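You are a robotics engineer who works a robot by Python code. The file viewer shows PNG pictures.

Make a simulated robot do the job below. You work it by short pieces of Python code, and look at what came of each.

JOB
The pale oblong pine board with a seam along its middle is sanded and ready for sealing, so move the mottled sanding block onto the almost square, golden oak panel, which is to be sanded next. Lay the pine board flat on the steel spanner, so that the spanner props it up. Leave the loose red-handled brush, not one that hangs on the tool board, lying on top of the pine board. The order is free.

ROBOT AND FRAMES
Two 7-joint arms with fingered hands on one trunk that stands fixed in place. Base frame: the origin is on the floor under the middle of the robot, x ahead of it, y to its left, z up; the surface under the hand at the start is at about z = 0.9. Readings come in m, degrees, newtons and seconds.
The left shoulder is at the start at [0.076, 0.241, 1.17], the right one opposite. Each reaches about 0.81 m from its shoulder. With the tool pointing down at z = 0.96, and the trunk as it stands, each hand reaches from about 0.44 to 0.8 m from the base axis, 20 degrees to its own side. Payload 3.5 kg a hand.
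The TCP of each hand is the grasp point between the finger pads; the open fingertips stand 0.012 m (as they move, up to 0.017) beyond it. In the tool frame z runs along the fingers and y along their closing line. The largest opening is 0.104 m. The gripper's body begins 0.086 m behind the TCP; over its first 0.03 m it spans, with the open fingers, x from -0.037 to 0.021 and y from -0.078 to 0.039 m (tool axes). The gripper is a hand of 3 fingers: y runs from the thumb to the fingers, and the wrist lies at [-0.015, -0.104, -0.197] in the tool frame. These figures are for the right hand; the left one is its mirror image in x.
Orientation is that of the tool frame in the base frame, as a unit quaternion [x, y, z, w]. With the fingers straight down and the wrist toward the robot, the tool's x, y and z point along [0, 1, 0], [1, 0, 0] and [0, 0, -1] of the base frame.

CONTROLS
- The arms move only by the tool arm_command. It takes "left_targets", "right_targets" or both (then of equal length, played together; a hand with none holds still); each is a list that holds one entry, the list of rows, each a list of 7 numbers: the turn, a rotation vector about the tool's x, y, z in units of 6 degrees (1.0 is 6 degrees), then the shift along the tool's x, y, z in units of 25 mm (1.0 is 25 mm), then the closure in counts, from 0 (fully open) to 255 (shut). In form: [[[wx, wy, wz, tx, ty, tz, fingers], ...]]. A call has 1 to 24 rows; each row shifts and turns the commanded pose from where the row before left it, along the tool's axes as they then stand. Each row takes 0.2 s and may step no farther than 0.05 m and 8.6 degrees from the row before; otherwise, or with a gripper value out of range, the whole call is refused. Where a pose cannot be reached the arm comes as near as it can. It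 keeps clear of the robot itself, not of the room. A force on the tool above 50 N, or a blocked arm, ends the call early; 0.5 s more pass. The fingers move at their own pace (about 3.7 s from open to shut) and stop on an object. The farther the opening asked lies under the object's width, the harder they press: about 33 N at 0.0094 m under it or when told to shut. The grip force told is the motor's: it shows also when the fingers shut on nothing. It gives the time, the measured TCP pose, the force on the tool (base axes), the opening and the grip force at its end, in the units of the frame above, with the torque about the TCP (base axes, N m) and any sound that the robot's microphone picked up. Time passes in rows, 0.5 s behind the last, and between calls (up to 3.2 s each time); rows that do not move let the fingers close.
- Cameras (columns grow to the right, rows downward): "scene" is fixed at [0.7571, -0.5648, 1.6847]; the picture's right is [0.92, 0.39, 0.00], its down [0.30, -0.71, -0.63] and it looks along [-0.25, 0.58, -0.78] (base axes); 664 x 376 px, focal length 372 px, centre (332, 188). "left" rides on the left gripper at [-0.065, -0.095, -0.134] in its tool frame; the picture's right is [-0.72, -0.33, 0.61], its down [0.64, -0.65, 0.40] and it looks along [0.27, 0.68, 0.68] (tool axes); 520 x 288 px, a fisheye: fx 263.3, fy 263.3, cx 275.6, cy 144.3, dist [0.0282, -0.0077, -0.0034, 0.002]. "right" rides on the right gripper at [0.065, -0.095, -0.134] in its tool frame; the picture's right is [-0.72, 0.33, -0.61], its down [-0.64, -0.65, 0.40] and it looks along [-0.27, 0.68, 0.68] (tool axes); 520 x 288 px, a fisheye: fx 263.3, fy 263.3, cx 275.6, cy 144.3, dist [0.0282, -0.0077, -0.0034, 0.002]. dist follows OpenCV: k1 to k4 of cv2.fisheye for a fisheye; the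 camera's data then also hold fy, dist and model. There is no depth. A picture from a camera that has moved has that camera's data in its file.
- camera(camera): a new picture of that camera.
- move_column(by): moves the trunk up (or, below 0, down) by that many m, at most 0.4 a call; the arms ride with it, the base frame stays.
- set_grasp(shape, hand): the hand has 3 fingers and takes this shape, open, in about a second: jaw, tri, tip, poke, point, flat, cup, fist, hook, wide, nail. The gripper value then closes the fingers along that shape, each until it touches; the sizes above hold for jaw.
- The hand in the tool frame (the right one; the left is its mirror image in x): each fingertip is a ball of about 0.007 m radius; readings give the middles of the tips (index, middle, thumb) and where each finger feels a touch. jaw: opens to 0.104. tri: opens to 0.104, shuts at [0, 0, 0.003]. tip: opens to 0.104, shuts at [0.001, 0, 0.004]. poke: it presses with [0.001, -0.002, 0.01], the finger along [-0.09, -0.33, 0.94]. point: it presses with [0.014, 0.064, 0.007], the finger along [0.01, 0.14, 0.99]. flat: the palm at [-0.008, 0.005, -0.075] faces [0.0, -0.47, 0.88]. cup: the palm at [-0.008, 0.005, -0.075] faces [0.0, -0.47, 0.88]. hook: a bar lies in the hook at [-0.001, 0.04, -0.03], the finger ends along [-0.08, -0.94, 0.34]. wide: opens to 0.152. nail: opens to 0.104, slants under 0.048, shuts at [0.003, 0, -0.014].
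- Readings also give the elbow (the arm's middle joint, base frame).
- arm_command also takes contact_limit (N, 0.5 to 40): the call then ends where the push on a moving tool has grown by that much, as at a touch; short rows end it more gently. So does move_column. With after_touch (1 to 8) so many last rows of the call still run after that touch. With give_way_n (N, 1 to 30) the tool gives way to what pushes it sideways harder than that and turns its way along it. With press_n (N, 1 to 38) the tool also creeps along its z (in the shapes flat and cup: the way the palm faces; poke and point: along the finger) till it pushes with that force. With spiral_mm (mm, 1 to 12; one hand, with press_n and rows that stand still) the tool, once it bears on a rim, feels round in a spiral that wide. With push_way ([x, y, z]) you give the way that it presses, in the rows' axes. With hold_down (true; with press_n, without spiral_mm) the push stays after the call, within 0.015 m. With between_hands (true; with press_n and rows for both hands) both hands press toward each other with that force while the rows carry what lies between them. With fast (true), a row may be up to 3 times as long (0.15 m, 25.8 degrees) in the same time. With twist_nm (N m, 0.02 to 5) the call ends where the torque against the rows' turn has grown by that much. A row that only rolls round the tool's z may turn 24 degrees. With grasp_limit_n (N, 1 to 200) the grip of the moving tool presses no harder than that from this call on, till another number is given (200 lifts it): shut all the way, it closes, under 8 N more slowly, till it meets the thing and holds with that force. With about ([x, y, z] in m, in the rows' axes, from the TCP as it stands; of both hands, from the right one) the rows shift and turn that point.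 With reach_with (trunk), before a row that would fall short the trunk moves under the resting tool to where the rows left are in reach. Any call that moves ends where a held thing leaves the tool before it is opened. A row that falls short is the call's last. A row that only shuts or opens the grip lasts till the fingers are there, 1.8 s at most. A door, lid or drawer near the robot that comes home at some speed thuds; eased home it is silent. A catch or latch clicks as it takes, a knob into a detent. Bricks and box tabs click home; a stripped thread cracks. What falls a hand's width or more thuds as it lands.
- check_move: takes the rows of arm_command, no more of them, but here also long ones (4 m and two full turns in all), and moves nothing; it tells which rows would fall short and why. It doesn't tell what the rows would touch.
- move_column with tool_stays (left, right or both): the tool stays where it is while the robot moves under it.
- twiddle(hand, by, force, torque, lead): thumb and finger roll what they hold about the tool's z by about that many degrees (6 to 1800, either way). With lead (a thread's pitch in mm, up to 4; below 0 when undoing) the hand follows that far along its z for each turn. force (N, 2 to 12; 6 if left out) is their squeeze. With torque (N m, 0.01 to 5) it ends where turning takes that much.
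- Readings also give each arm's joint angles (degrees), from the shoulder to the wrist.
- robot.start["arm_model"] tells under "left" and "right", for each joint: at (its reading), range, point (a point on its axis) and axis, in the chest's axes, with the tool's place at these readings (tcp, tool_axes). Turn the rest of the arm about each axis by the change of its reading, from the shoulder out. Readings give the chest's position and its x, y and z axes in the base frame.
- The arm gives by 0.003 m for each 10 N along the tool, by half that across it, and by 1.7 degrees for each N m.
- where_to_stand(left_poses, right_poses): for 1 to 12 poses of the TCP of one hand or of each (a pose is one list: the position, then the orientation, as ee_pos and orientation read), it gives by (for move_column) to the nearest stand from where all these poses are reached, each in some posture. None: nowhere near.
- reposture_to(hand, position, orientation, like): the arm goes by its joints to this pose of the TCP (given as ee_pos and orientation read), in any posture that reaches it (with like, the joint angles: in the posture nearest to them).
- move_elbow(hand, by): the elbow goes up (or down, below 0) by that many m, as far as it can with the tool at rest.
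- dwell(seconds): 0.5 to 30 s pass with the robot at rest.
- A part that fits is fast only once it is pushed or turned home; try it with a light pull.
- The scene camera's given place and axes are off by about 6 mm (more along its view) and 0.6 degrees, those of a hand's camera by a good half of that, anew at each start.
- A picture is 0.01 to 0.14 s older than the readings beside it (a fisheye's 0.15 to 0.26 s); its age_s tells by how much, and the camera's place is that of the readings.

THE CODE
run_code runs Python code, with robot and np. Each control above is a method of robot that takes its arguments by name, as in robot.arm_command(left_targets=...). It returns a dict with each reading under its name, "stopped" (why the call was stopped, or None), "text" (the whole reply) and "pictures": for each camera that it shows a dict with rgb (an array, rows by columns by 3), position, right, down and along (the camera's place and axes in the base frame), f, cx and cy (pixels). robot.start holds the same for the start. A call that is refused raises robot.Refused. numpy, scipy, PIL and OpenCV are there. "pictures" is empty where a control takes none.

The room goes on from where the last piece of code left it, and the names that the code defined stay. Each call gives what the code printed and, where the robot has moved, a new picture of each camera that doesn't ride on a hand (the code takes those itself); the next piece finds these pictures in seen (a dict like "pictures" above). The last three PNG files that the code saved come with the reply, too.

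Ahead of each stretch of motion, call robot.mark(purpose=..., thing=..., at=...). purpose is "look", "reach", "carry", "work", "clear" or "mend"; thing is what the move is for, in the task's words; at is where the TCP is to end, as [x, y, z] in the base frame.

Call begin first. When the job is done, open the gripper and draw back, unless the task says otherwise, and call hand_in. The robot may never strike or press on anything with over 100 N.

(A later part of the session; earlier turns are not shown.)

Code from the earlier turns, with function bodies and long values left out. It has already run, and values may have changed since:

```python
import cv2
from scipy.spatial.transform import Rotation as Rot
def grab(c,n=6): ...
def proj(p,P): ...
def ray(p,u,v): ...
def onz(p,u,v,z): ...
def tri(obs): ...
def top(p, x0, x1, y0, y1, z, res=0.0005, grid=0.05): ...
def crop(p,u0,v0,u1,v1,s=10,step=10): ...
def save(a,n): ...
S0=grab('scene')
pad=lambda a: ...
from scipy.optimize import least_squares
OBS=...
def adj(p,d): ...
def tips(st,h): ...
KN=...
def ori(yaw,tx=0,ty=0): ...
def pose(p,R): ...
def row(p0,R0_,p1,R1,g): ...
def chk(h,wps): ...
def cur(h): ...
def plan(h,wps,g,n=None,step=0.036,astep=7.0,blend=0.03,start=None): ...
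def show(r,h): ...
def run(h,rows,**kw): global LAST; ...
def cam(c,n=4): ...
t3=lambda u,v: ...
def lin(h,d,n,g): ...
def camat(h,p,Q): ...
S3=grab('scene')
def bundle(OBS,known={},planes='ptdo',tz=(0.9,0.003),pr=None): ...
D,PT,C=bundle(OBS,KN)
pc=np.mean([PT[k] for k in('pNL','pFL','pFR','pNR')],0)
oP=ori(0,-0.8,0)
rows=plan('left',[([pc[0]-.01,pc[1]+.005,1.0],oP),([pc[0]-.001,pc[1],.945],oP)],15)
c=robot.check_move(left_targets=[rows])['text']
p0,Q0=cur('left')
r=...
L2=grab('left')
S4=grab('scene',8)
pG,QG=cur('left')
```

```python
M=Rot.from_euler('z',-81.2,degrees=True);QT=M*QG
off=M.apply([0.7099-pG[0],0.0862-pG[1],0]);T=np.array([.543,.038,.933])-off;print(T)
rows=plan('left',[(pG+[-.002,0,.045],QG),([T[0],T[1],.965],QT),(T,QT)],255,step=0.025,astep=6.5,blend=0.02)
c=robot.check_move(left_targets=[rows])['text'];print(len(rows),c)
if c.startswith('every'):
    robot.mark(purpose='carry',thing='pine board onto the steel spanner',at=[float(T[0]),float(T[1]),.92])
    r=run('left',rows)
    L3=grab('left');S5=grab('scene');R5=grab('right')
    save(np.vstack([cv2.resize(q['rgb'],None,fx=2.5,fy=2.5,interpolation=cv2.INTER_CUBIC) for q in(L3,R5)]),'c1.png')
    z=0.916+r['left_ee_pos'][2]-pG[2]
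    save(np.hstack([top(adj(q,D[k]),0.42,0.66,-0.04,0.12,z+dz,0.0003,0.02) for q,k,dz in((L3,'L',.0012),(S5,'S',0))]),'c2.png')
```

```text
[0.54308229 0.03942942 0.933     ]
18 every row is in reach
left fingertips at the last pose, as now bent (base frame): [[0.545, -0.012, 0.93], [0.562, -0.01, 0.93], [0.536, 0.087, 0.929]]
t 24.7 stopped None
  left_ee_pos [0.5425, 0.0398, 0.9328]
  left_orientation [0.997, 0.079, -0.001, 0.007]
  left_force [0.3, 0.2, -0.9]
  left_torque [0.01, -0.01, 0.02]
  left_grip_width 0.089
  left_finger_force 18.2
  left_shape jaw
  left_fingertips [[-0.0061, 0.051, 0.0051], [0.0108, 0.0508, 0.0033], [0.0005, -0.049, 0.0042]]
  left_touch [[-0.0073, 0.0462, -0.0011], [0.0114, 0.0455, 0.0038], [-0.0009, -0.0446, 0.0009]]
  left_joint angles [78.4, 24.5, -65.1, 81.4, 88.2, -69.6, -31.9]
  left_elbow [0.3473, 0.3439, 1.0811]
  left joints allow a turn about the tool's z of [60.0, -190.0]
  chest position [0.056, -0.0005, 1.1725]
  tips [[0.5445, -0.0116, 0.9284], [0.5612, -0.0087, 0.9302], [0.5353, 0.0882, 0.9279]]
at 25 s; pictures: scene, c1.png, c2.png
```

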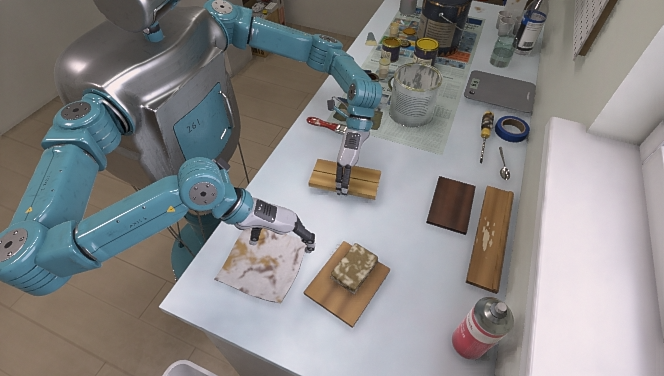

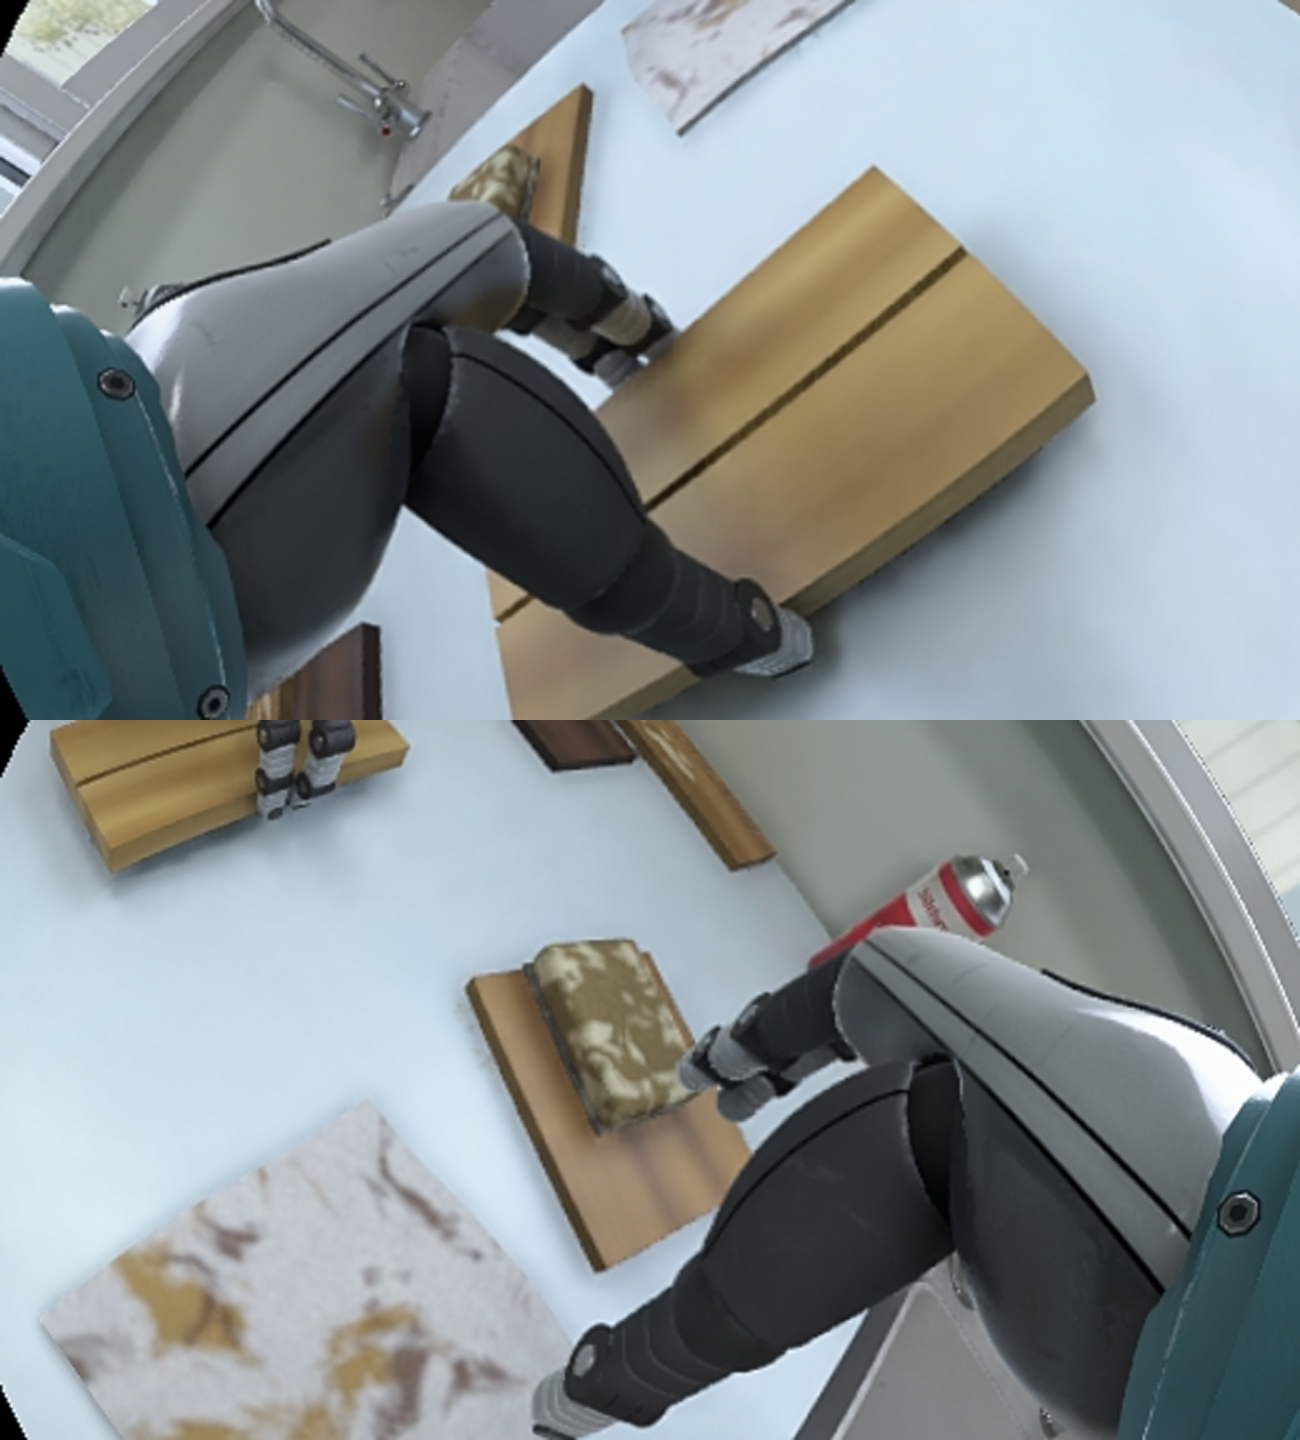

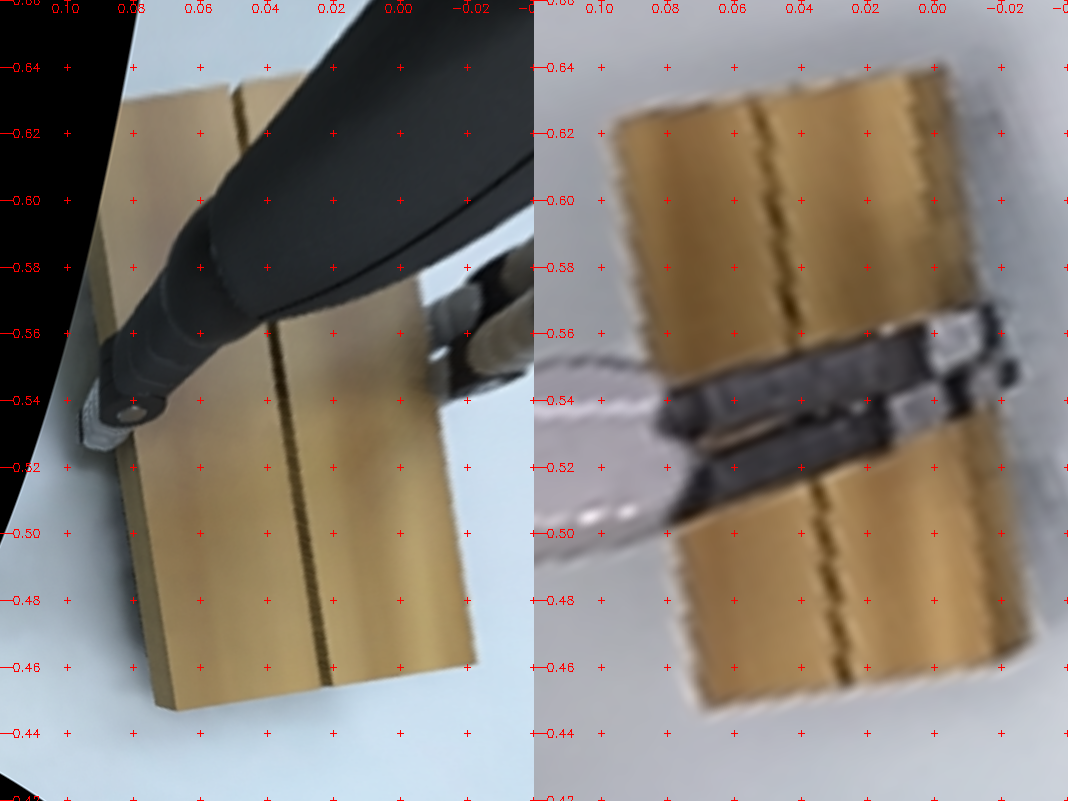

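```python
p,Q=cur('left')
for q,pp,QQ in((L2,pG,QG),(L3,p,Q)): print(QQ.inv().apply(q['position']-pp).round(4),QQ.inv().apply(q['along']).round(4))
print(onz(adj(L2,D['L']),384,99,.9172),onz(adj(L2,D['L']),198.5,248,.9172))
print(onz(adj(L3,D['L']),385,99.5,z+.0012),onz(adj(L3,D['L']),198.5,248,z+.0012))
save(crop(S5,300,150,390,205,14),'c1.png');save(crop(R5,12,0,172,70,9),'c2.png')
```

```text
[-0.0661 -0.096  -0.1339] [0.2695 0.684  0.6778]
[-0.0649 -0.0945 -0.1361] [0.2692 0.6832 0.6788]
[ 0.70989896 -0.00362739  0.9172    ] [0.71085418 0.17475342 0.9172    ]
[0.4545072  0.02187535 0.9367    ] [0.63342795 0.04939863 0.9367    ]
at 25 s; pictures: c1.png, c2.png
```

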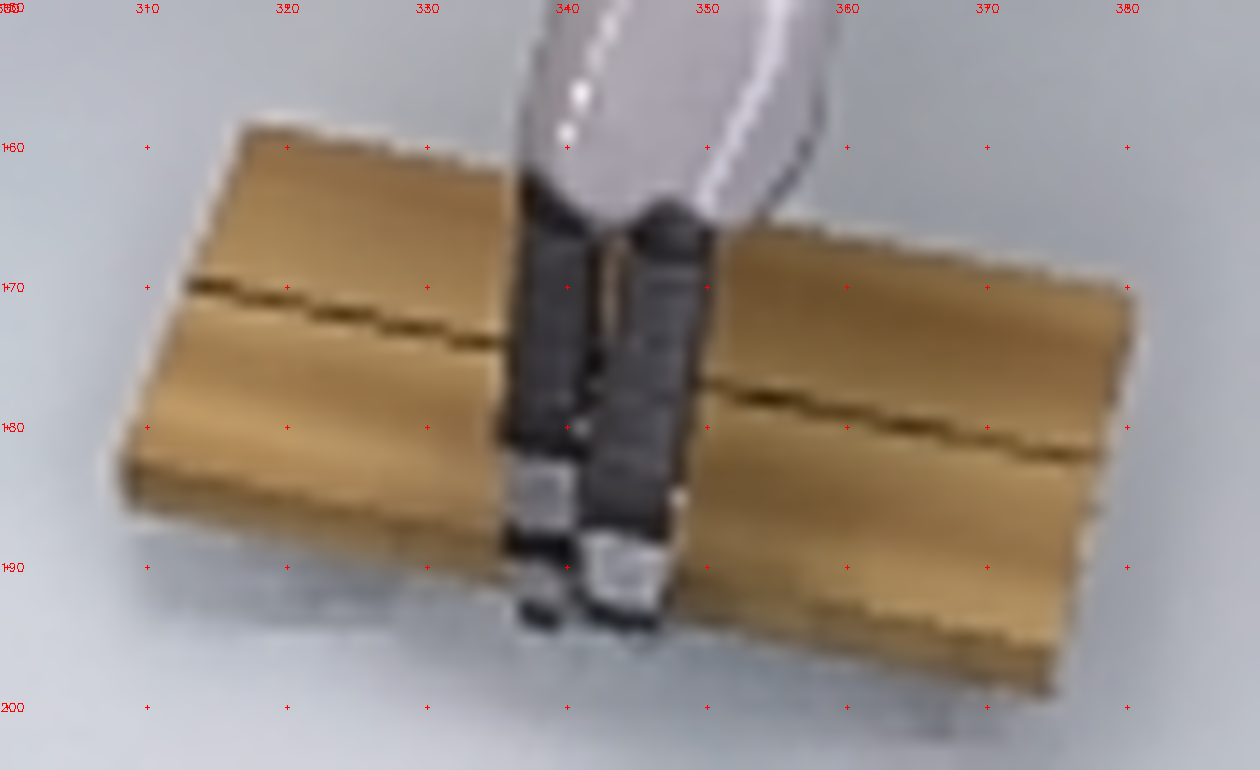

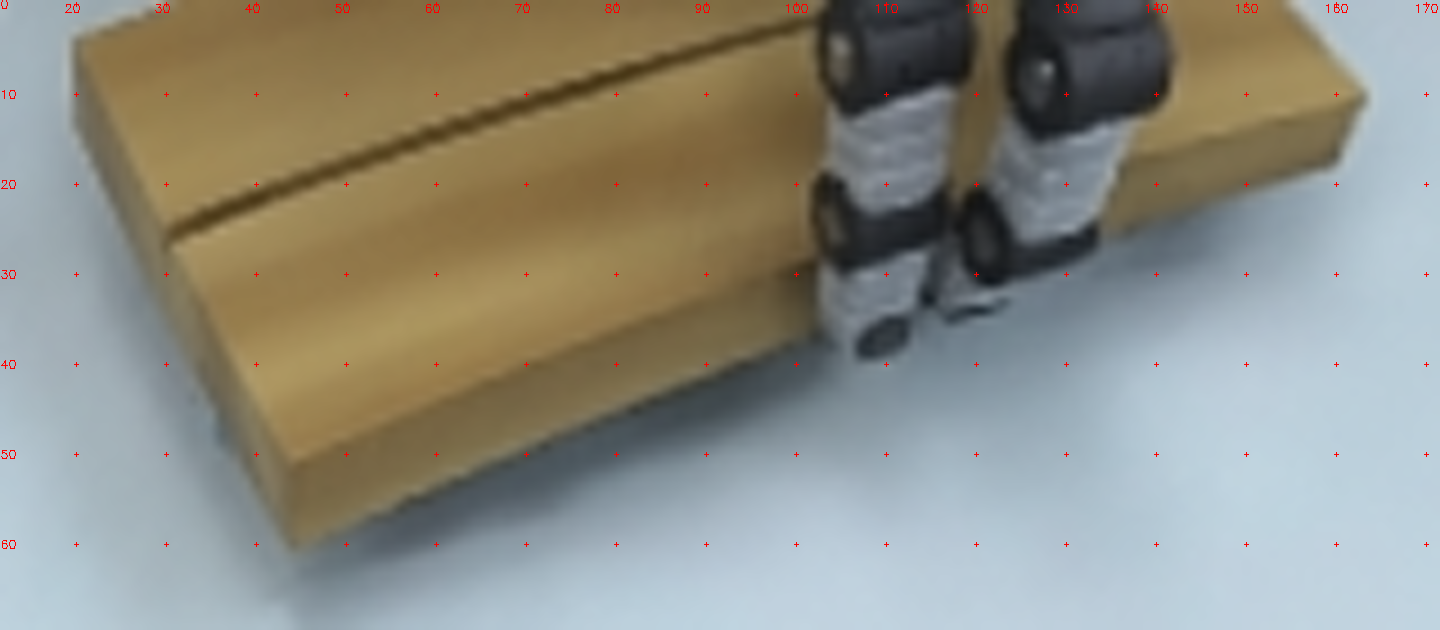

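```python
S=C['S0'];RR=C['R3']
def fitboard(obs,x0=(.543,.038,.93,0,0,9)):
    def f(x):
        Q=Rot.from_euler('xyz',x[3:],degrees=True)
        return np.concatenate([proj(c,x[:3]+Q.apply(np.array(k)*[.0895,.045,.0155]))-uv for c,k,uv in obs])
    s=least_squares(f,x0);print('top centre',s.x[:3].round(4),'roll,pitch,yaw',s.x[3:].round(2),'rms',np.sqrt(np.mean(s.fun**2)).round(2));return s.x
fitboard([(S,(-1,1,0),(317,158)),(S,(-1,0,0),(312.6,169.7)),(S,(-1,-1,0),(307.7,182)),(S,(-1,-1,-1),(308.3,185.8)),(S,(1,1,0),(380.8,170.2)),(S,(1,0,0),(378.3,182.5)),(S,(1,-1,0),(375.5,195.8)),(S,(1,-1,-1),(374.7,199.4)),
(RR,(-1,1,0),(19.7,3.8)),(RR,(-1,0,0),(30.3,26)),(RR,(-1,-1,0),(44,51)),(RR,(-1,-1,-1),(44.5,60.7)),(RR,(1,-1,0),(163.5,10)),(RR,(1,-1,-1),(160,17.5))])
```

```text
top centre [0.5437 0.0372 0.939 ] roll,pitch,yaw [-0.57  0.53  9.2 ] rms 0.21
at 25 s; pictures: none, as the robot has not moved
```

```python
r=run('left',lin('left',[0,0,-.018],7,255),contact_limit=3)
L4=grab('left');S6=grab('scene');R6=grab('right')
save(crop(S6,300,150,390,210,14),'c1.png');save(crop(R6,12,0,172,80,9),'c2.png');save(cv2.resize(L4['rgb'],None,fx=2.5,fy=2.5,interpolation=cv2.INTER_CUBIC),'c3.png')
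```

```text
t 26.6 stopped stopped in row 7 (left hand): the force on the tool changed by as much as was asked; the commanded pose now lies on the row's line, as far along as the tool got
  left_ee_pos [0.5431, 0.0395, 0.9209]
  left_orientation [0.997, 0.079, -0.001, 0.006]
  left_force [0.5, 0.6, -1.4]
  left_torque [0.0, 0.02, 0.03]
  left_grip_width 0.089
  left_finger_force 18.2
  left_shape jaw
  left_fingertips [[-0.0055, 0.05, 0.0049], [0.0108, 0.0508, 0.0033], [0.0005, -0.049, 0.0042]]
  left_touch [[-0.0075, 0.0454, -0.0009], [0.011, 0.0458, 0.0036], [0.0004, -0.044, 0.0006]]
  left_joint angles [77.0, 24.5, -65.3, 81.1, 87.5, -68.7, -32.7]
  left_elbow [0.3434, 0.3387, 1.0735]
  left joints allow a turn about the tool's z of [60.0, -190.0]
  chest position [0.0558, -0.0004, 1.1725]
  tips [[0.5455, -0.0108, 0.9166], [0.5618, -0.009, 0.9182], [0.5359, 0.0879, 0.9161]]
at 27 s; pictures: scene, c1.png, c2.png, c3.png
```

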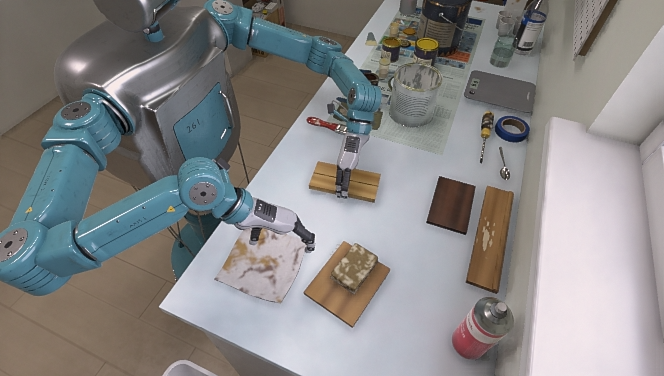

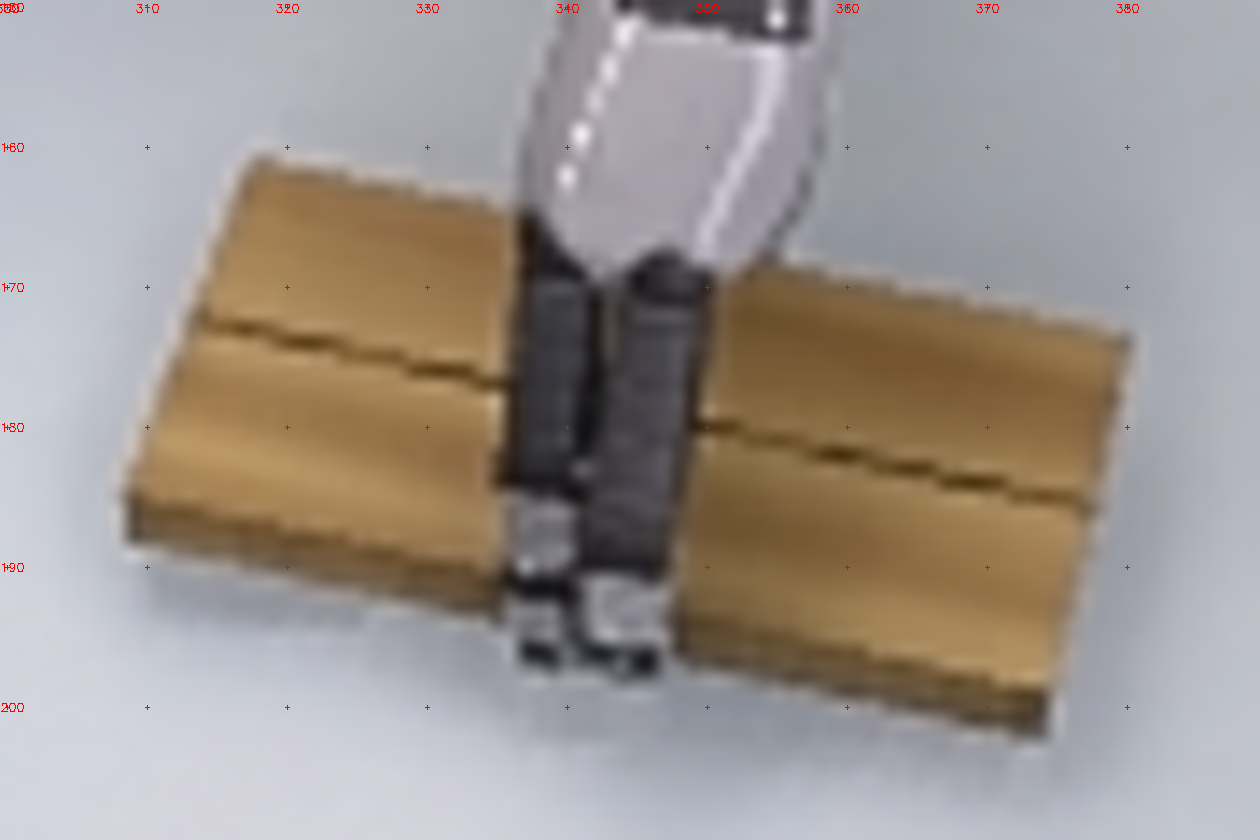

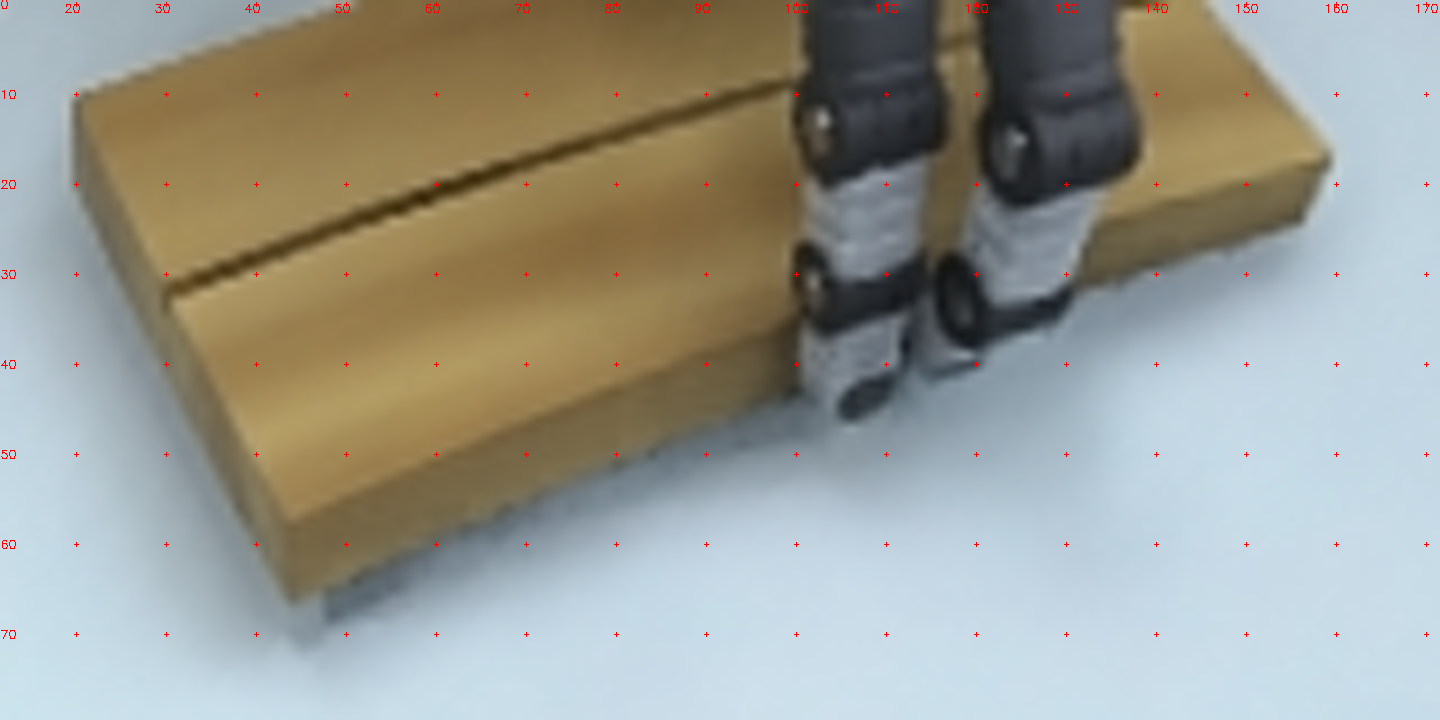

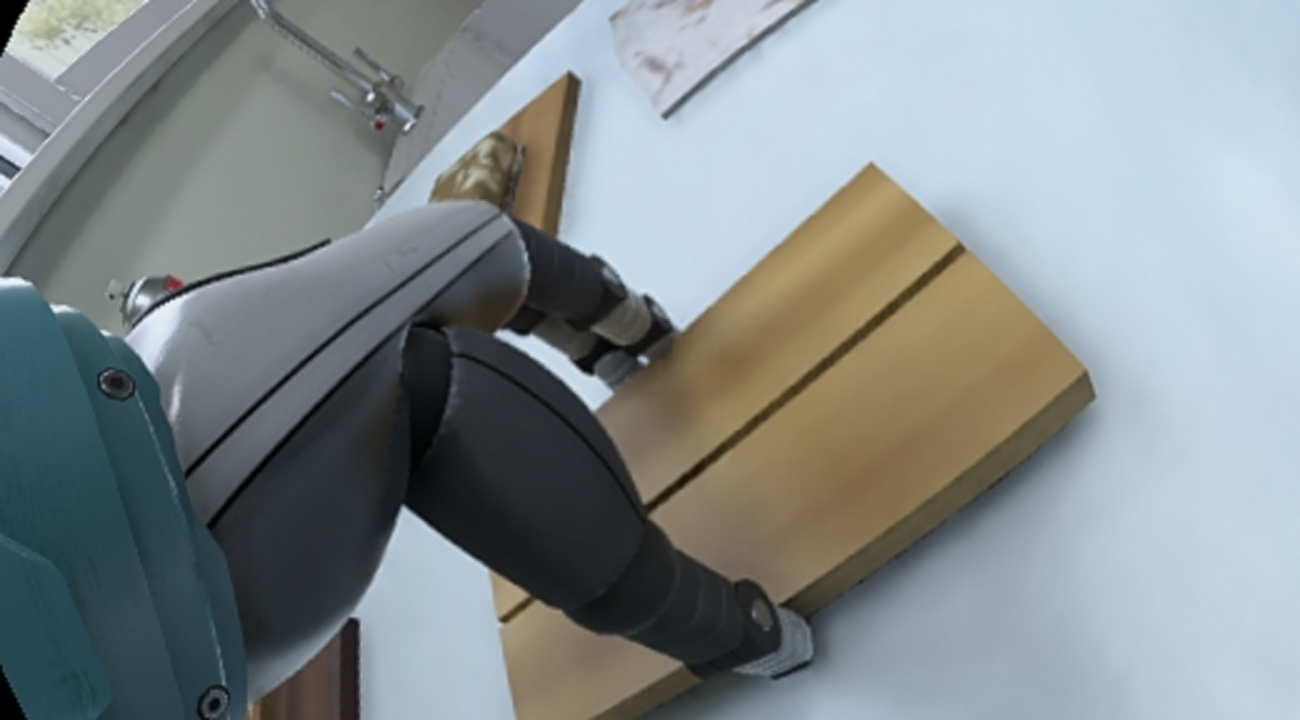

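```python
p,Q=cur('left')
robot.mark(purpose='clear',thing='pine board',at=[float(p[0]),float(p[1]),.975])
r=run('left',[[0,0,0,0,0,0,0]])
L5=grab('left');S7=grab('scene');R7=grab('right')
save(crop(S7,300,150,390,210,14),'c1.png');save(crop(R7,12,0,172,80,9),'c2.png');save(cv2.resize(L5['rgb'],None,fx=2.5,fy=2.5,interpolation=cv2.INTER_CUBIC),'c3.png')
```

```text
t 28.0 stopped None
  left_ee_pos [0.5433, 0.0394, 0.9209]
  left_orientation [0.997, 0.078, -0.002, 0.006]
  left_force [-0.5, -0.1, 0.3]
  left_mean force [-0.03, 0.11, -0.31]
  left_torque [-0.02, -0.01, 0.02]
  left_grip_width 0.1036
  left_finger_force 0.2
  left_shape jaw
  left_fingertips [[-0.0056, 0.0589, 0.0033], [0.0111, 0.0597, 0.004], [-0.0005, -0.0591, 0.002]]
  left_joint angles [77.0, 24.5, -65.3, 81.1, 87.5, -68.7, -32.8]
  left_elbow [0.3434, 0.3387, 1.0735]
  left joints allow a turn about the tool's z of [60.0, -190.0]
  chest position [0.0559, -0.0005, 1.1725]
  tips [[0.5469, -0.0197, 0.9183], [0.5635, -0.0179, 0.9175], [0.5336, 0.0977, 0.9182]]
at 28 s; pictures: scene, c1.png, c2.png, c3.png
```

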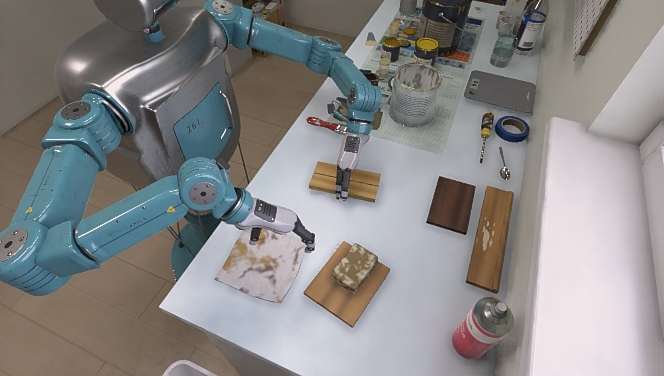

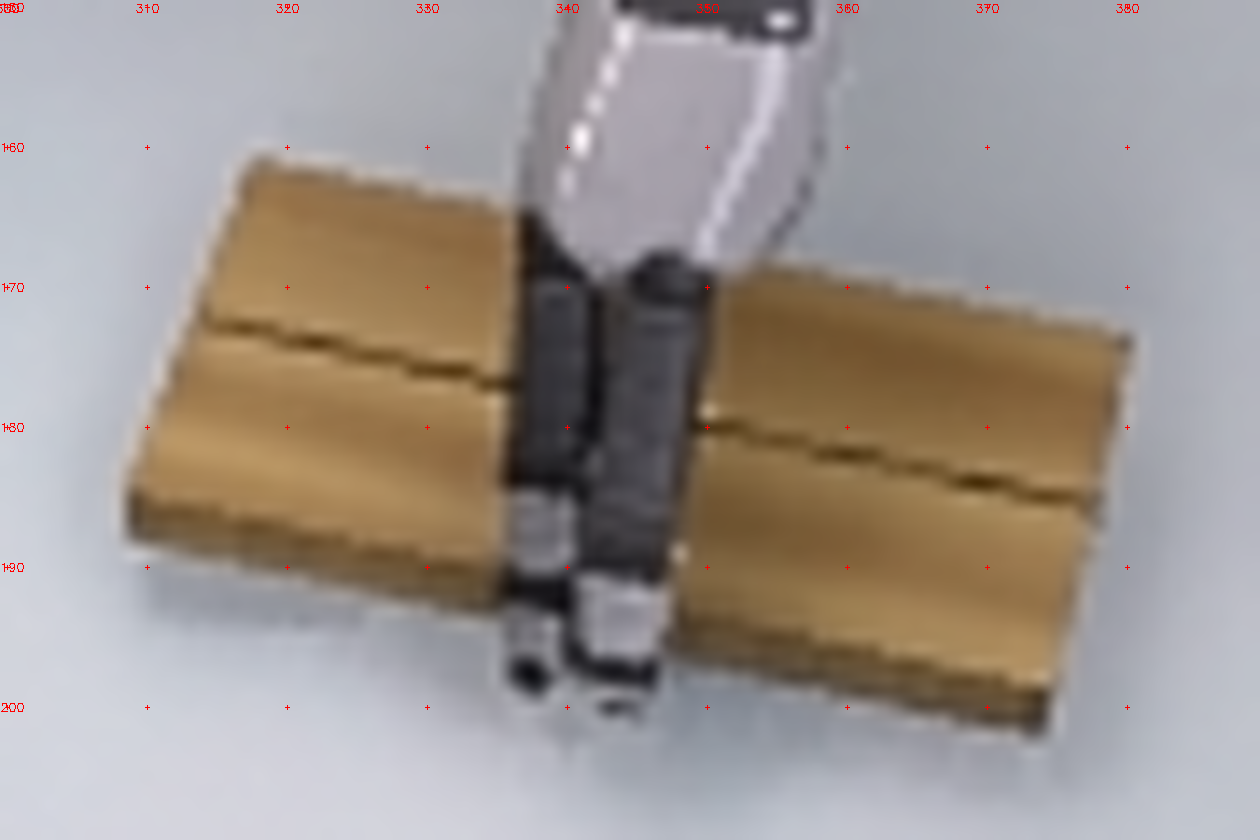

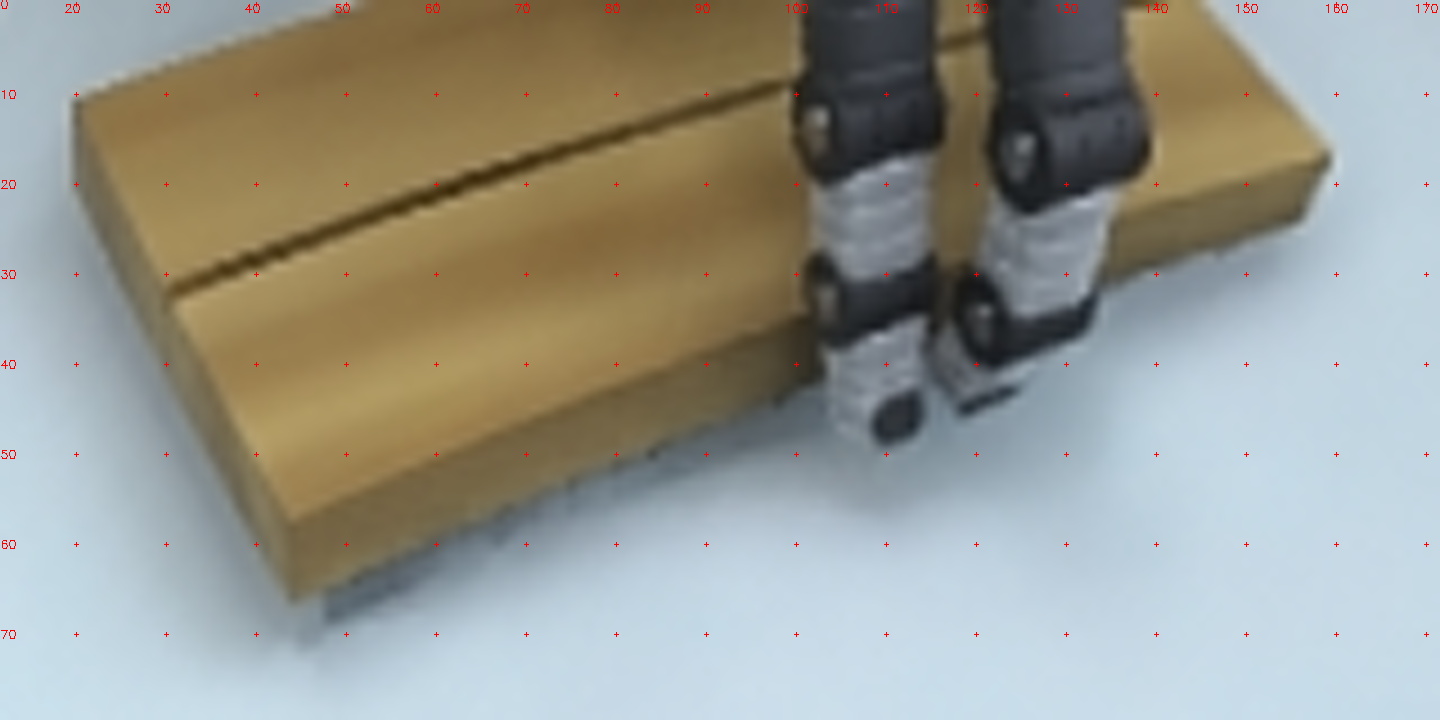

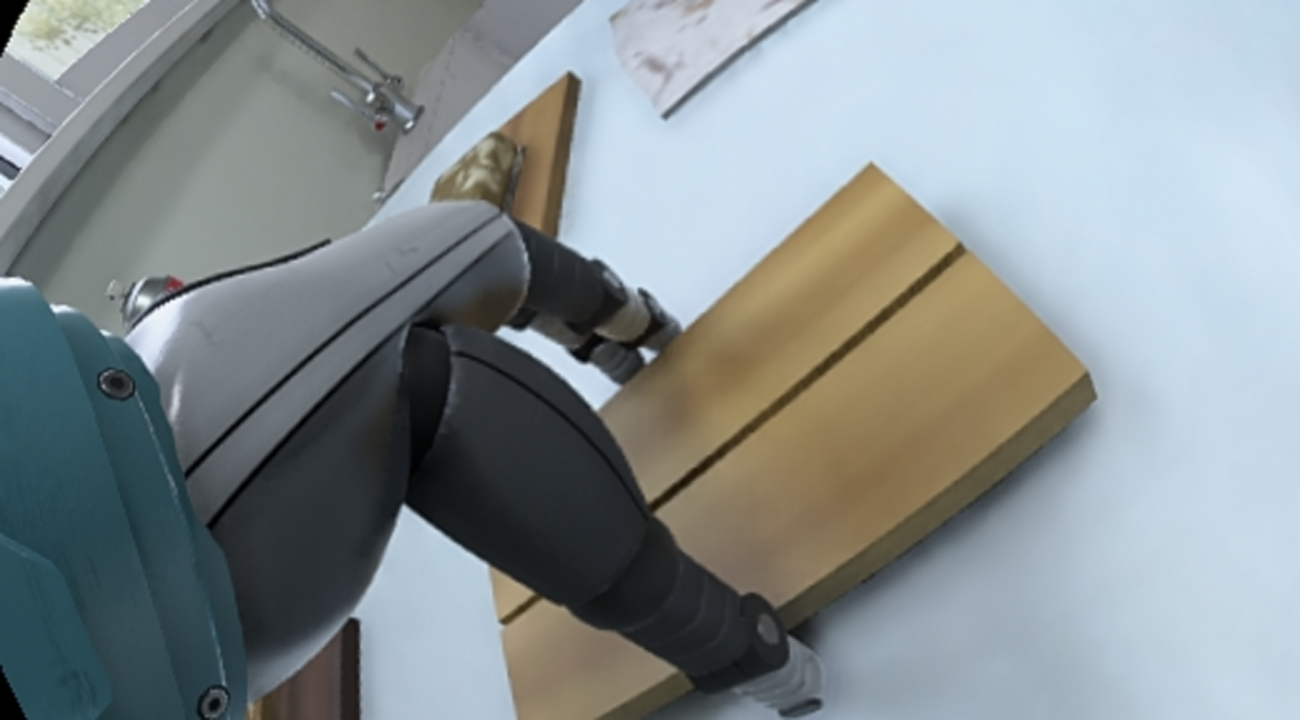

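```python
p,Q=cur('left');oR=ori(-90.5,-0.5,0)
rows=plan('left',[(p+[0,0,.06],Q),([.449,.237,.98],oR),([.449,.237,.945],oR)],[0,0,0,0,0,110],step=0.03,blend=0.022)
c=robot.check_move(left_targets=[rows])['text'];print(len(rows),c)
if c.startswith('every'):
    robot.mark(purpose='reach',thing='loose red-handled brush',at=[.449,.237,.912])
    r=run('left',rows)
    L6=grab('left');S8=grab('scene');R8=grab('right')
    save(cv2.resize(L6['rgb'],None,fx=3,fy=3,interpolation=cv2.INTER_CUBIC),'c1.png')
    save(np.hstack([top(adj(q,D[k]),0.31,0.56,0.17,0.31,.909,0.0003,0.02) for q,k in((L6,'L'),(S8,'S'),(S0,'S'))]),'c2.png')
```

```text
13 every row is in reach
left fingertips at the last pose, as now bent (base frame): [[0.443, 0.179, 0.942], [0.46, 0.178, 0.941], [0.45, 0.296, 0.942]]
t 31.0 stopped None
  left_ee_pos [0.4482, 0.2379, 0.9453]
  left_orientation [1.0, -0.007, 0.003, 0.004]
  left_force [-0.6, 0.7, -0.7]
  left_torque [-0.03, 0.02, 0.0]
  left_grip_width 0.0589
  left_finger_force 0.1
  left_shape jaw
  left_fingertips [[-0.0064, 0.036, 0.0038], [0.0109, 0.0375, 0.0038], [0.0002, -0.0364, 0.0026]]
  left_joint angles [66.7, 59.5, -53.1, 103.8, 106.0, -78.4, -53.2]
  left_elbow [0.2308, 0.4925, 1.0927]
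  left joints allow a turn about the tool's z of [140.0, -190.0]
  chest position [0.0559, -0.0005, 1.1725]
  tips [[0.4413, 0.202, 0.9417], [0.4586, 0.2002, 0.9419], [0.4489, 0.2743, 0.9424]]
at 31 s; pictures: scene, c1.png, c2.png
```

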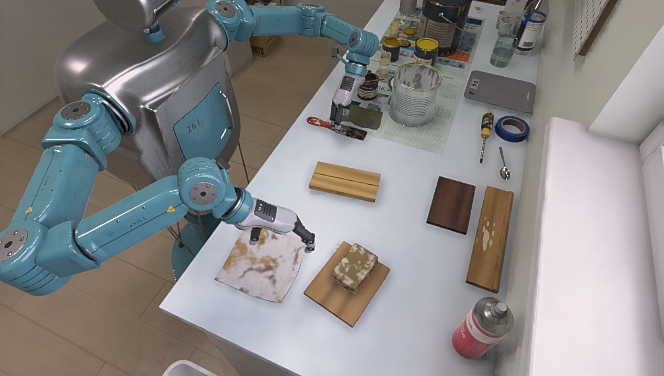

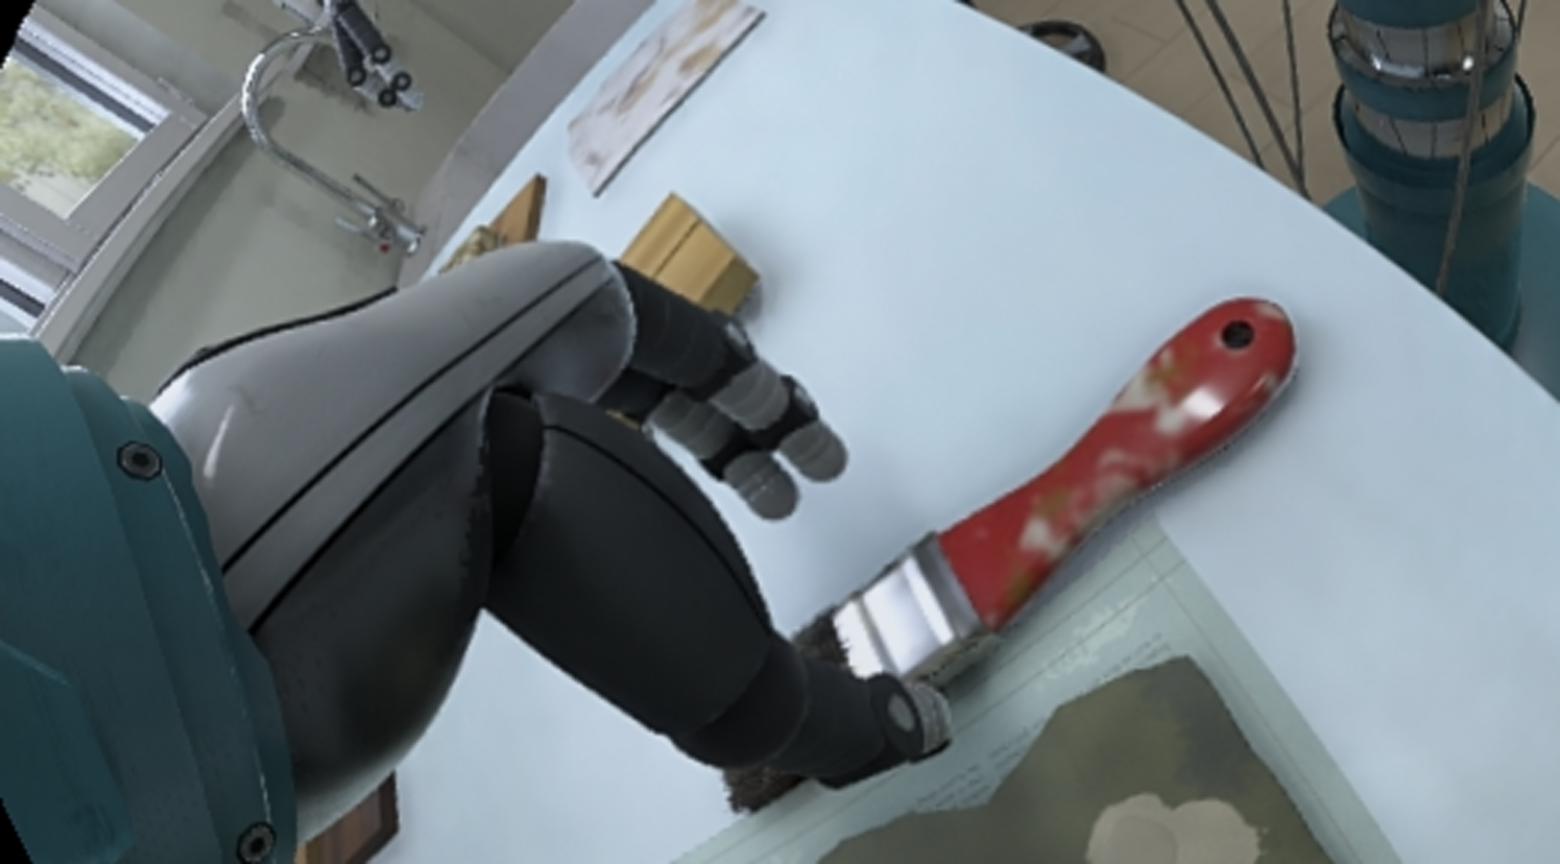

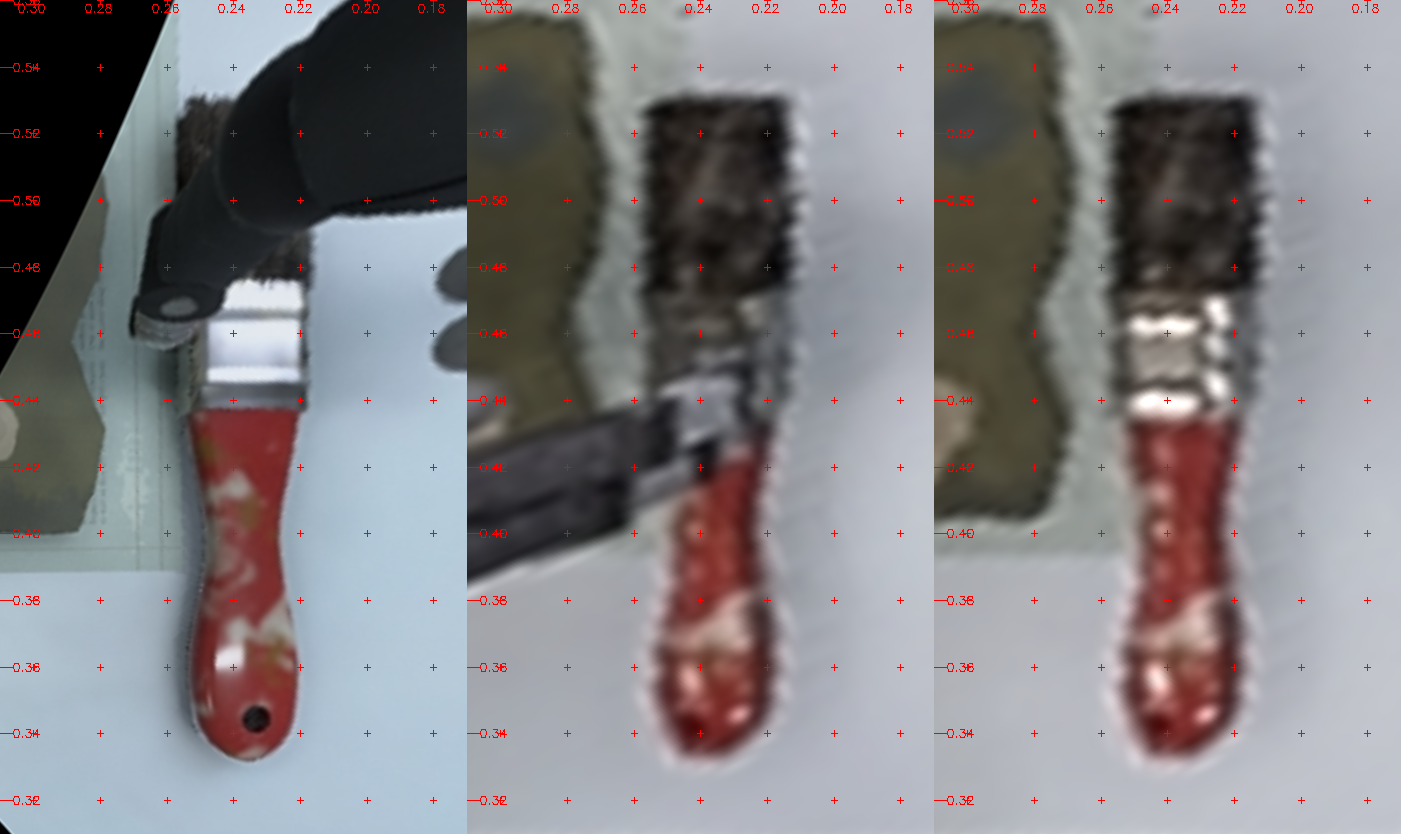

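```python
p,Q=cur('left')
r=run('left',lin('left',np.array([.449,.2362,.9113])-p,7,120),contact_limit=3)
if r['left_ee_pos'][2]<0.9135:
    r=run('left',[[0,0,0,0,0,0,255]],grasp_limit_n=10)
L7=grab('left');S9=grab('scene')
save(cv2.resize(L7['rgb'],None,fx=3,fy=3,interpolation=cv2.INTER_CUBIC),'c1.png')
save(np.hstack([top(adj(q,D[k]),0.31,0.56,0.17,0.31,.911,0.0003,0.02) for q,k in((L7,'L'),(S9,'S'))]),'c2.png')
```

```text
t 33.2 stopped stopped in row 7 (left hand): the force on the tool changed by as much as was asked; the commanded pose now lies on the row's line, as far along as the tool got
  left_ee_pos [0.4492, 0.2357, 0.9122]
  left_orientation [1.0, -0.007, 0.002, 0.002]
  left_force [-0.4, 0.4, 0.2]
  left_torque [0.05, -0.01, 0.01]
  left_grip_width 0.0549
  left_finger_force 0.0
  left_shape jaw
  left_fingertips [[-0.0058, 0.0347, 0.0043], [0.0107, 0.0342, 0.0039], [-0.0005, -0.0369, 0.0037]]
  left_touch [None, None, [-0.0044, -0.039, 0.0116]]
  left_joint angles [64.4, 59.4, -56.1, 103.0, 104.4, -74.3, -55.9]
  left_elbow [0.2269, 0.4871, 1.0859]
  left joints allow a turn about the tool's z of [140.0, -190.0]
  chest position [0.0558, -0.0005, 1.1725]
  tips [[0.4429, 0.2011, 0.908], [0.4594, 0.2013, 0.9085], [0.4492, 0.2726, 0.9084]]
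t 35.2 stopped None
  left_ee_pos [0.4491, 0.236, 0.9126]
  left_orientation [1.0, -0.007, 0.002, 0.002]
  left_force [-0.6, 0.6, 0.4]
  left_mean force [-0.15, 0.69, 1.02]
  left_torque [0.07, -0.01, 0.01]
  left_grip_width 0.0274
  left_finger_force 9.9
  left_shape jaw
  left_fingertips [[-0.0054, 0.0183, 0.0037], [0.0104, 0.0187, 0.004], [0.0002, -0.0267, 0.0027]]
  left_touch [[-0.006, 0.0137, 0.0042], [0.0109, 0.0142, 0.0052], [0.0001, -0.022, 0.0039]]
  left_joint angles [64.4, 59.5, -56.1, 103.0, 104.4, -74.4, -55.8]
  left_elbow [0.2269, 0.4871, 1.0859]
  left joints allow a turn about the tool's z of [140.0, -190.0]
  chest position [0.0558, -0.0005, 1.1725]
  tips [[0.4435, 0.2178, 0.909], [0.4593, 0.2171, 0.9087], [0.4497, 0.2627, 0.9098]]
at 36 s; pictures: scene, c1.png, c2.png
```

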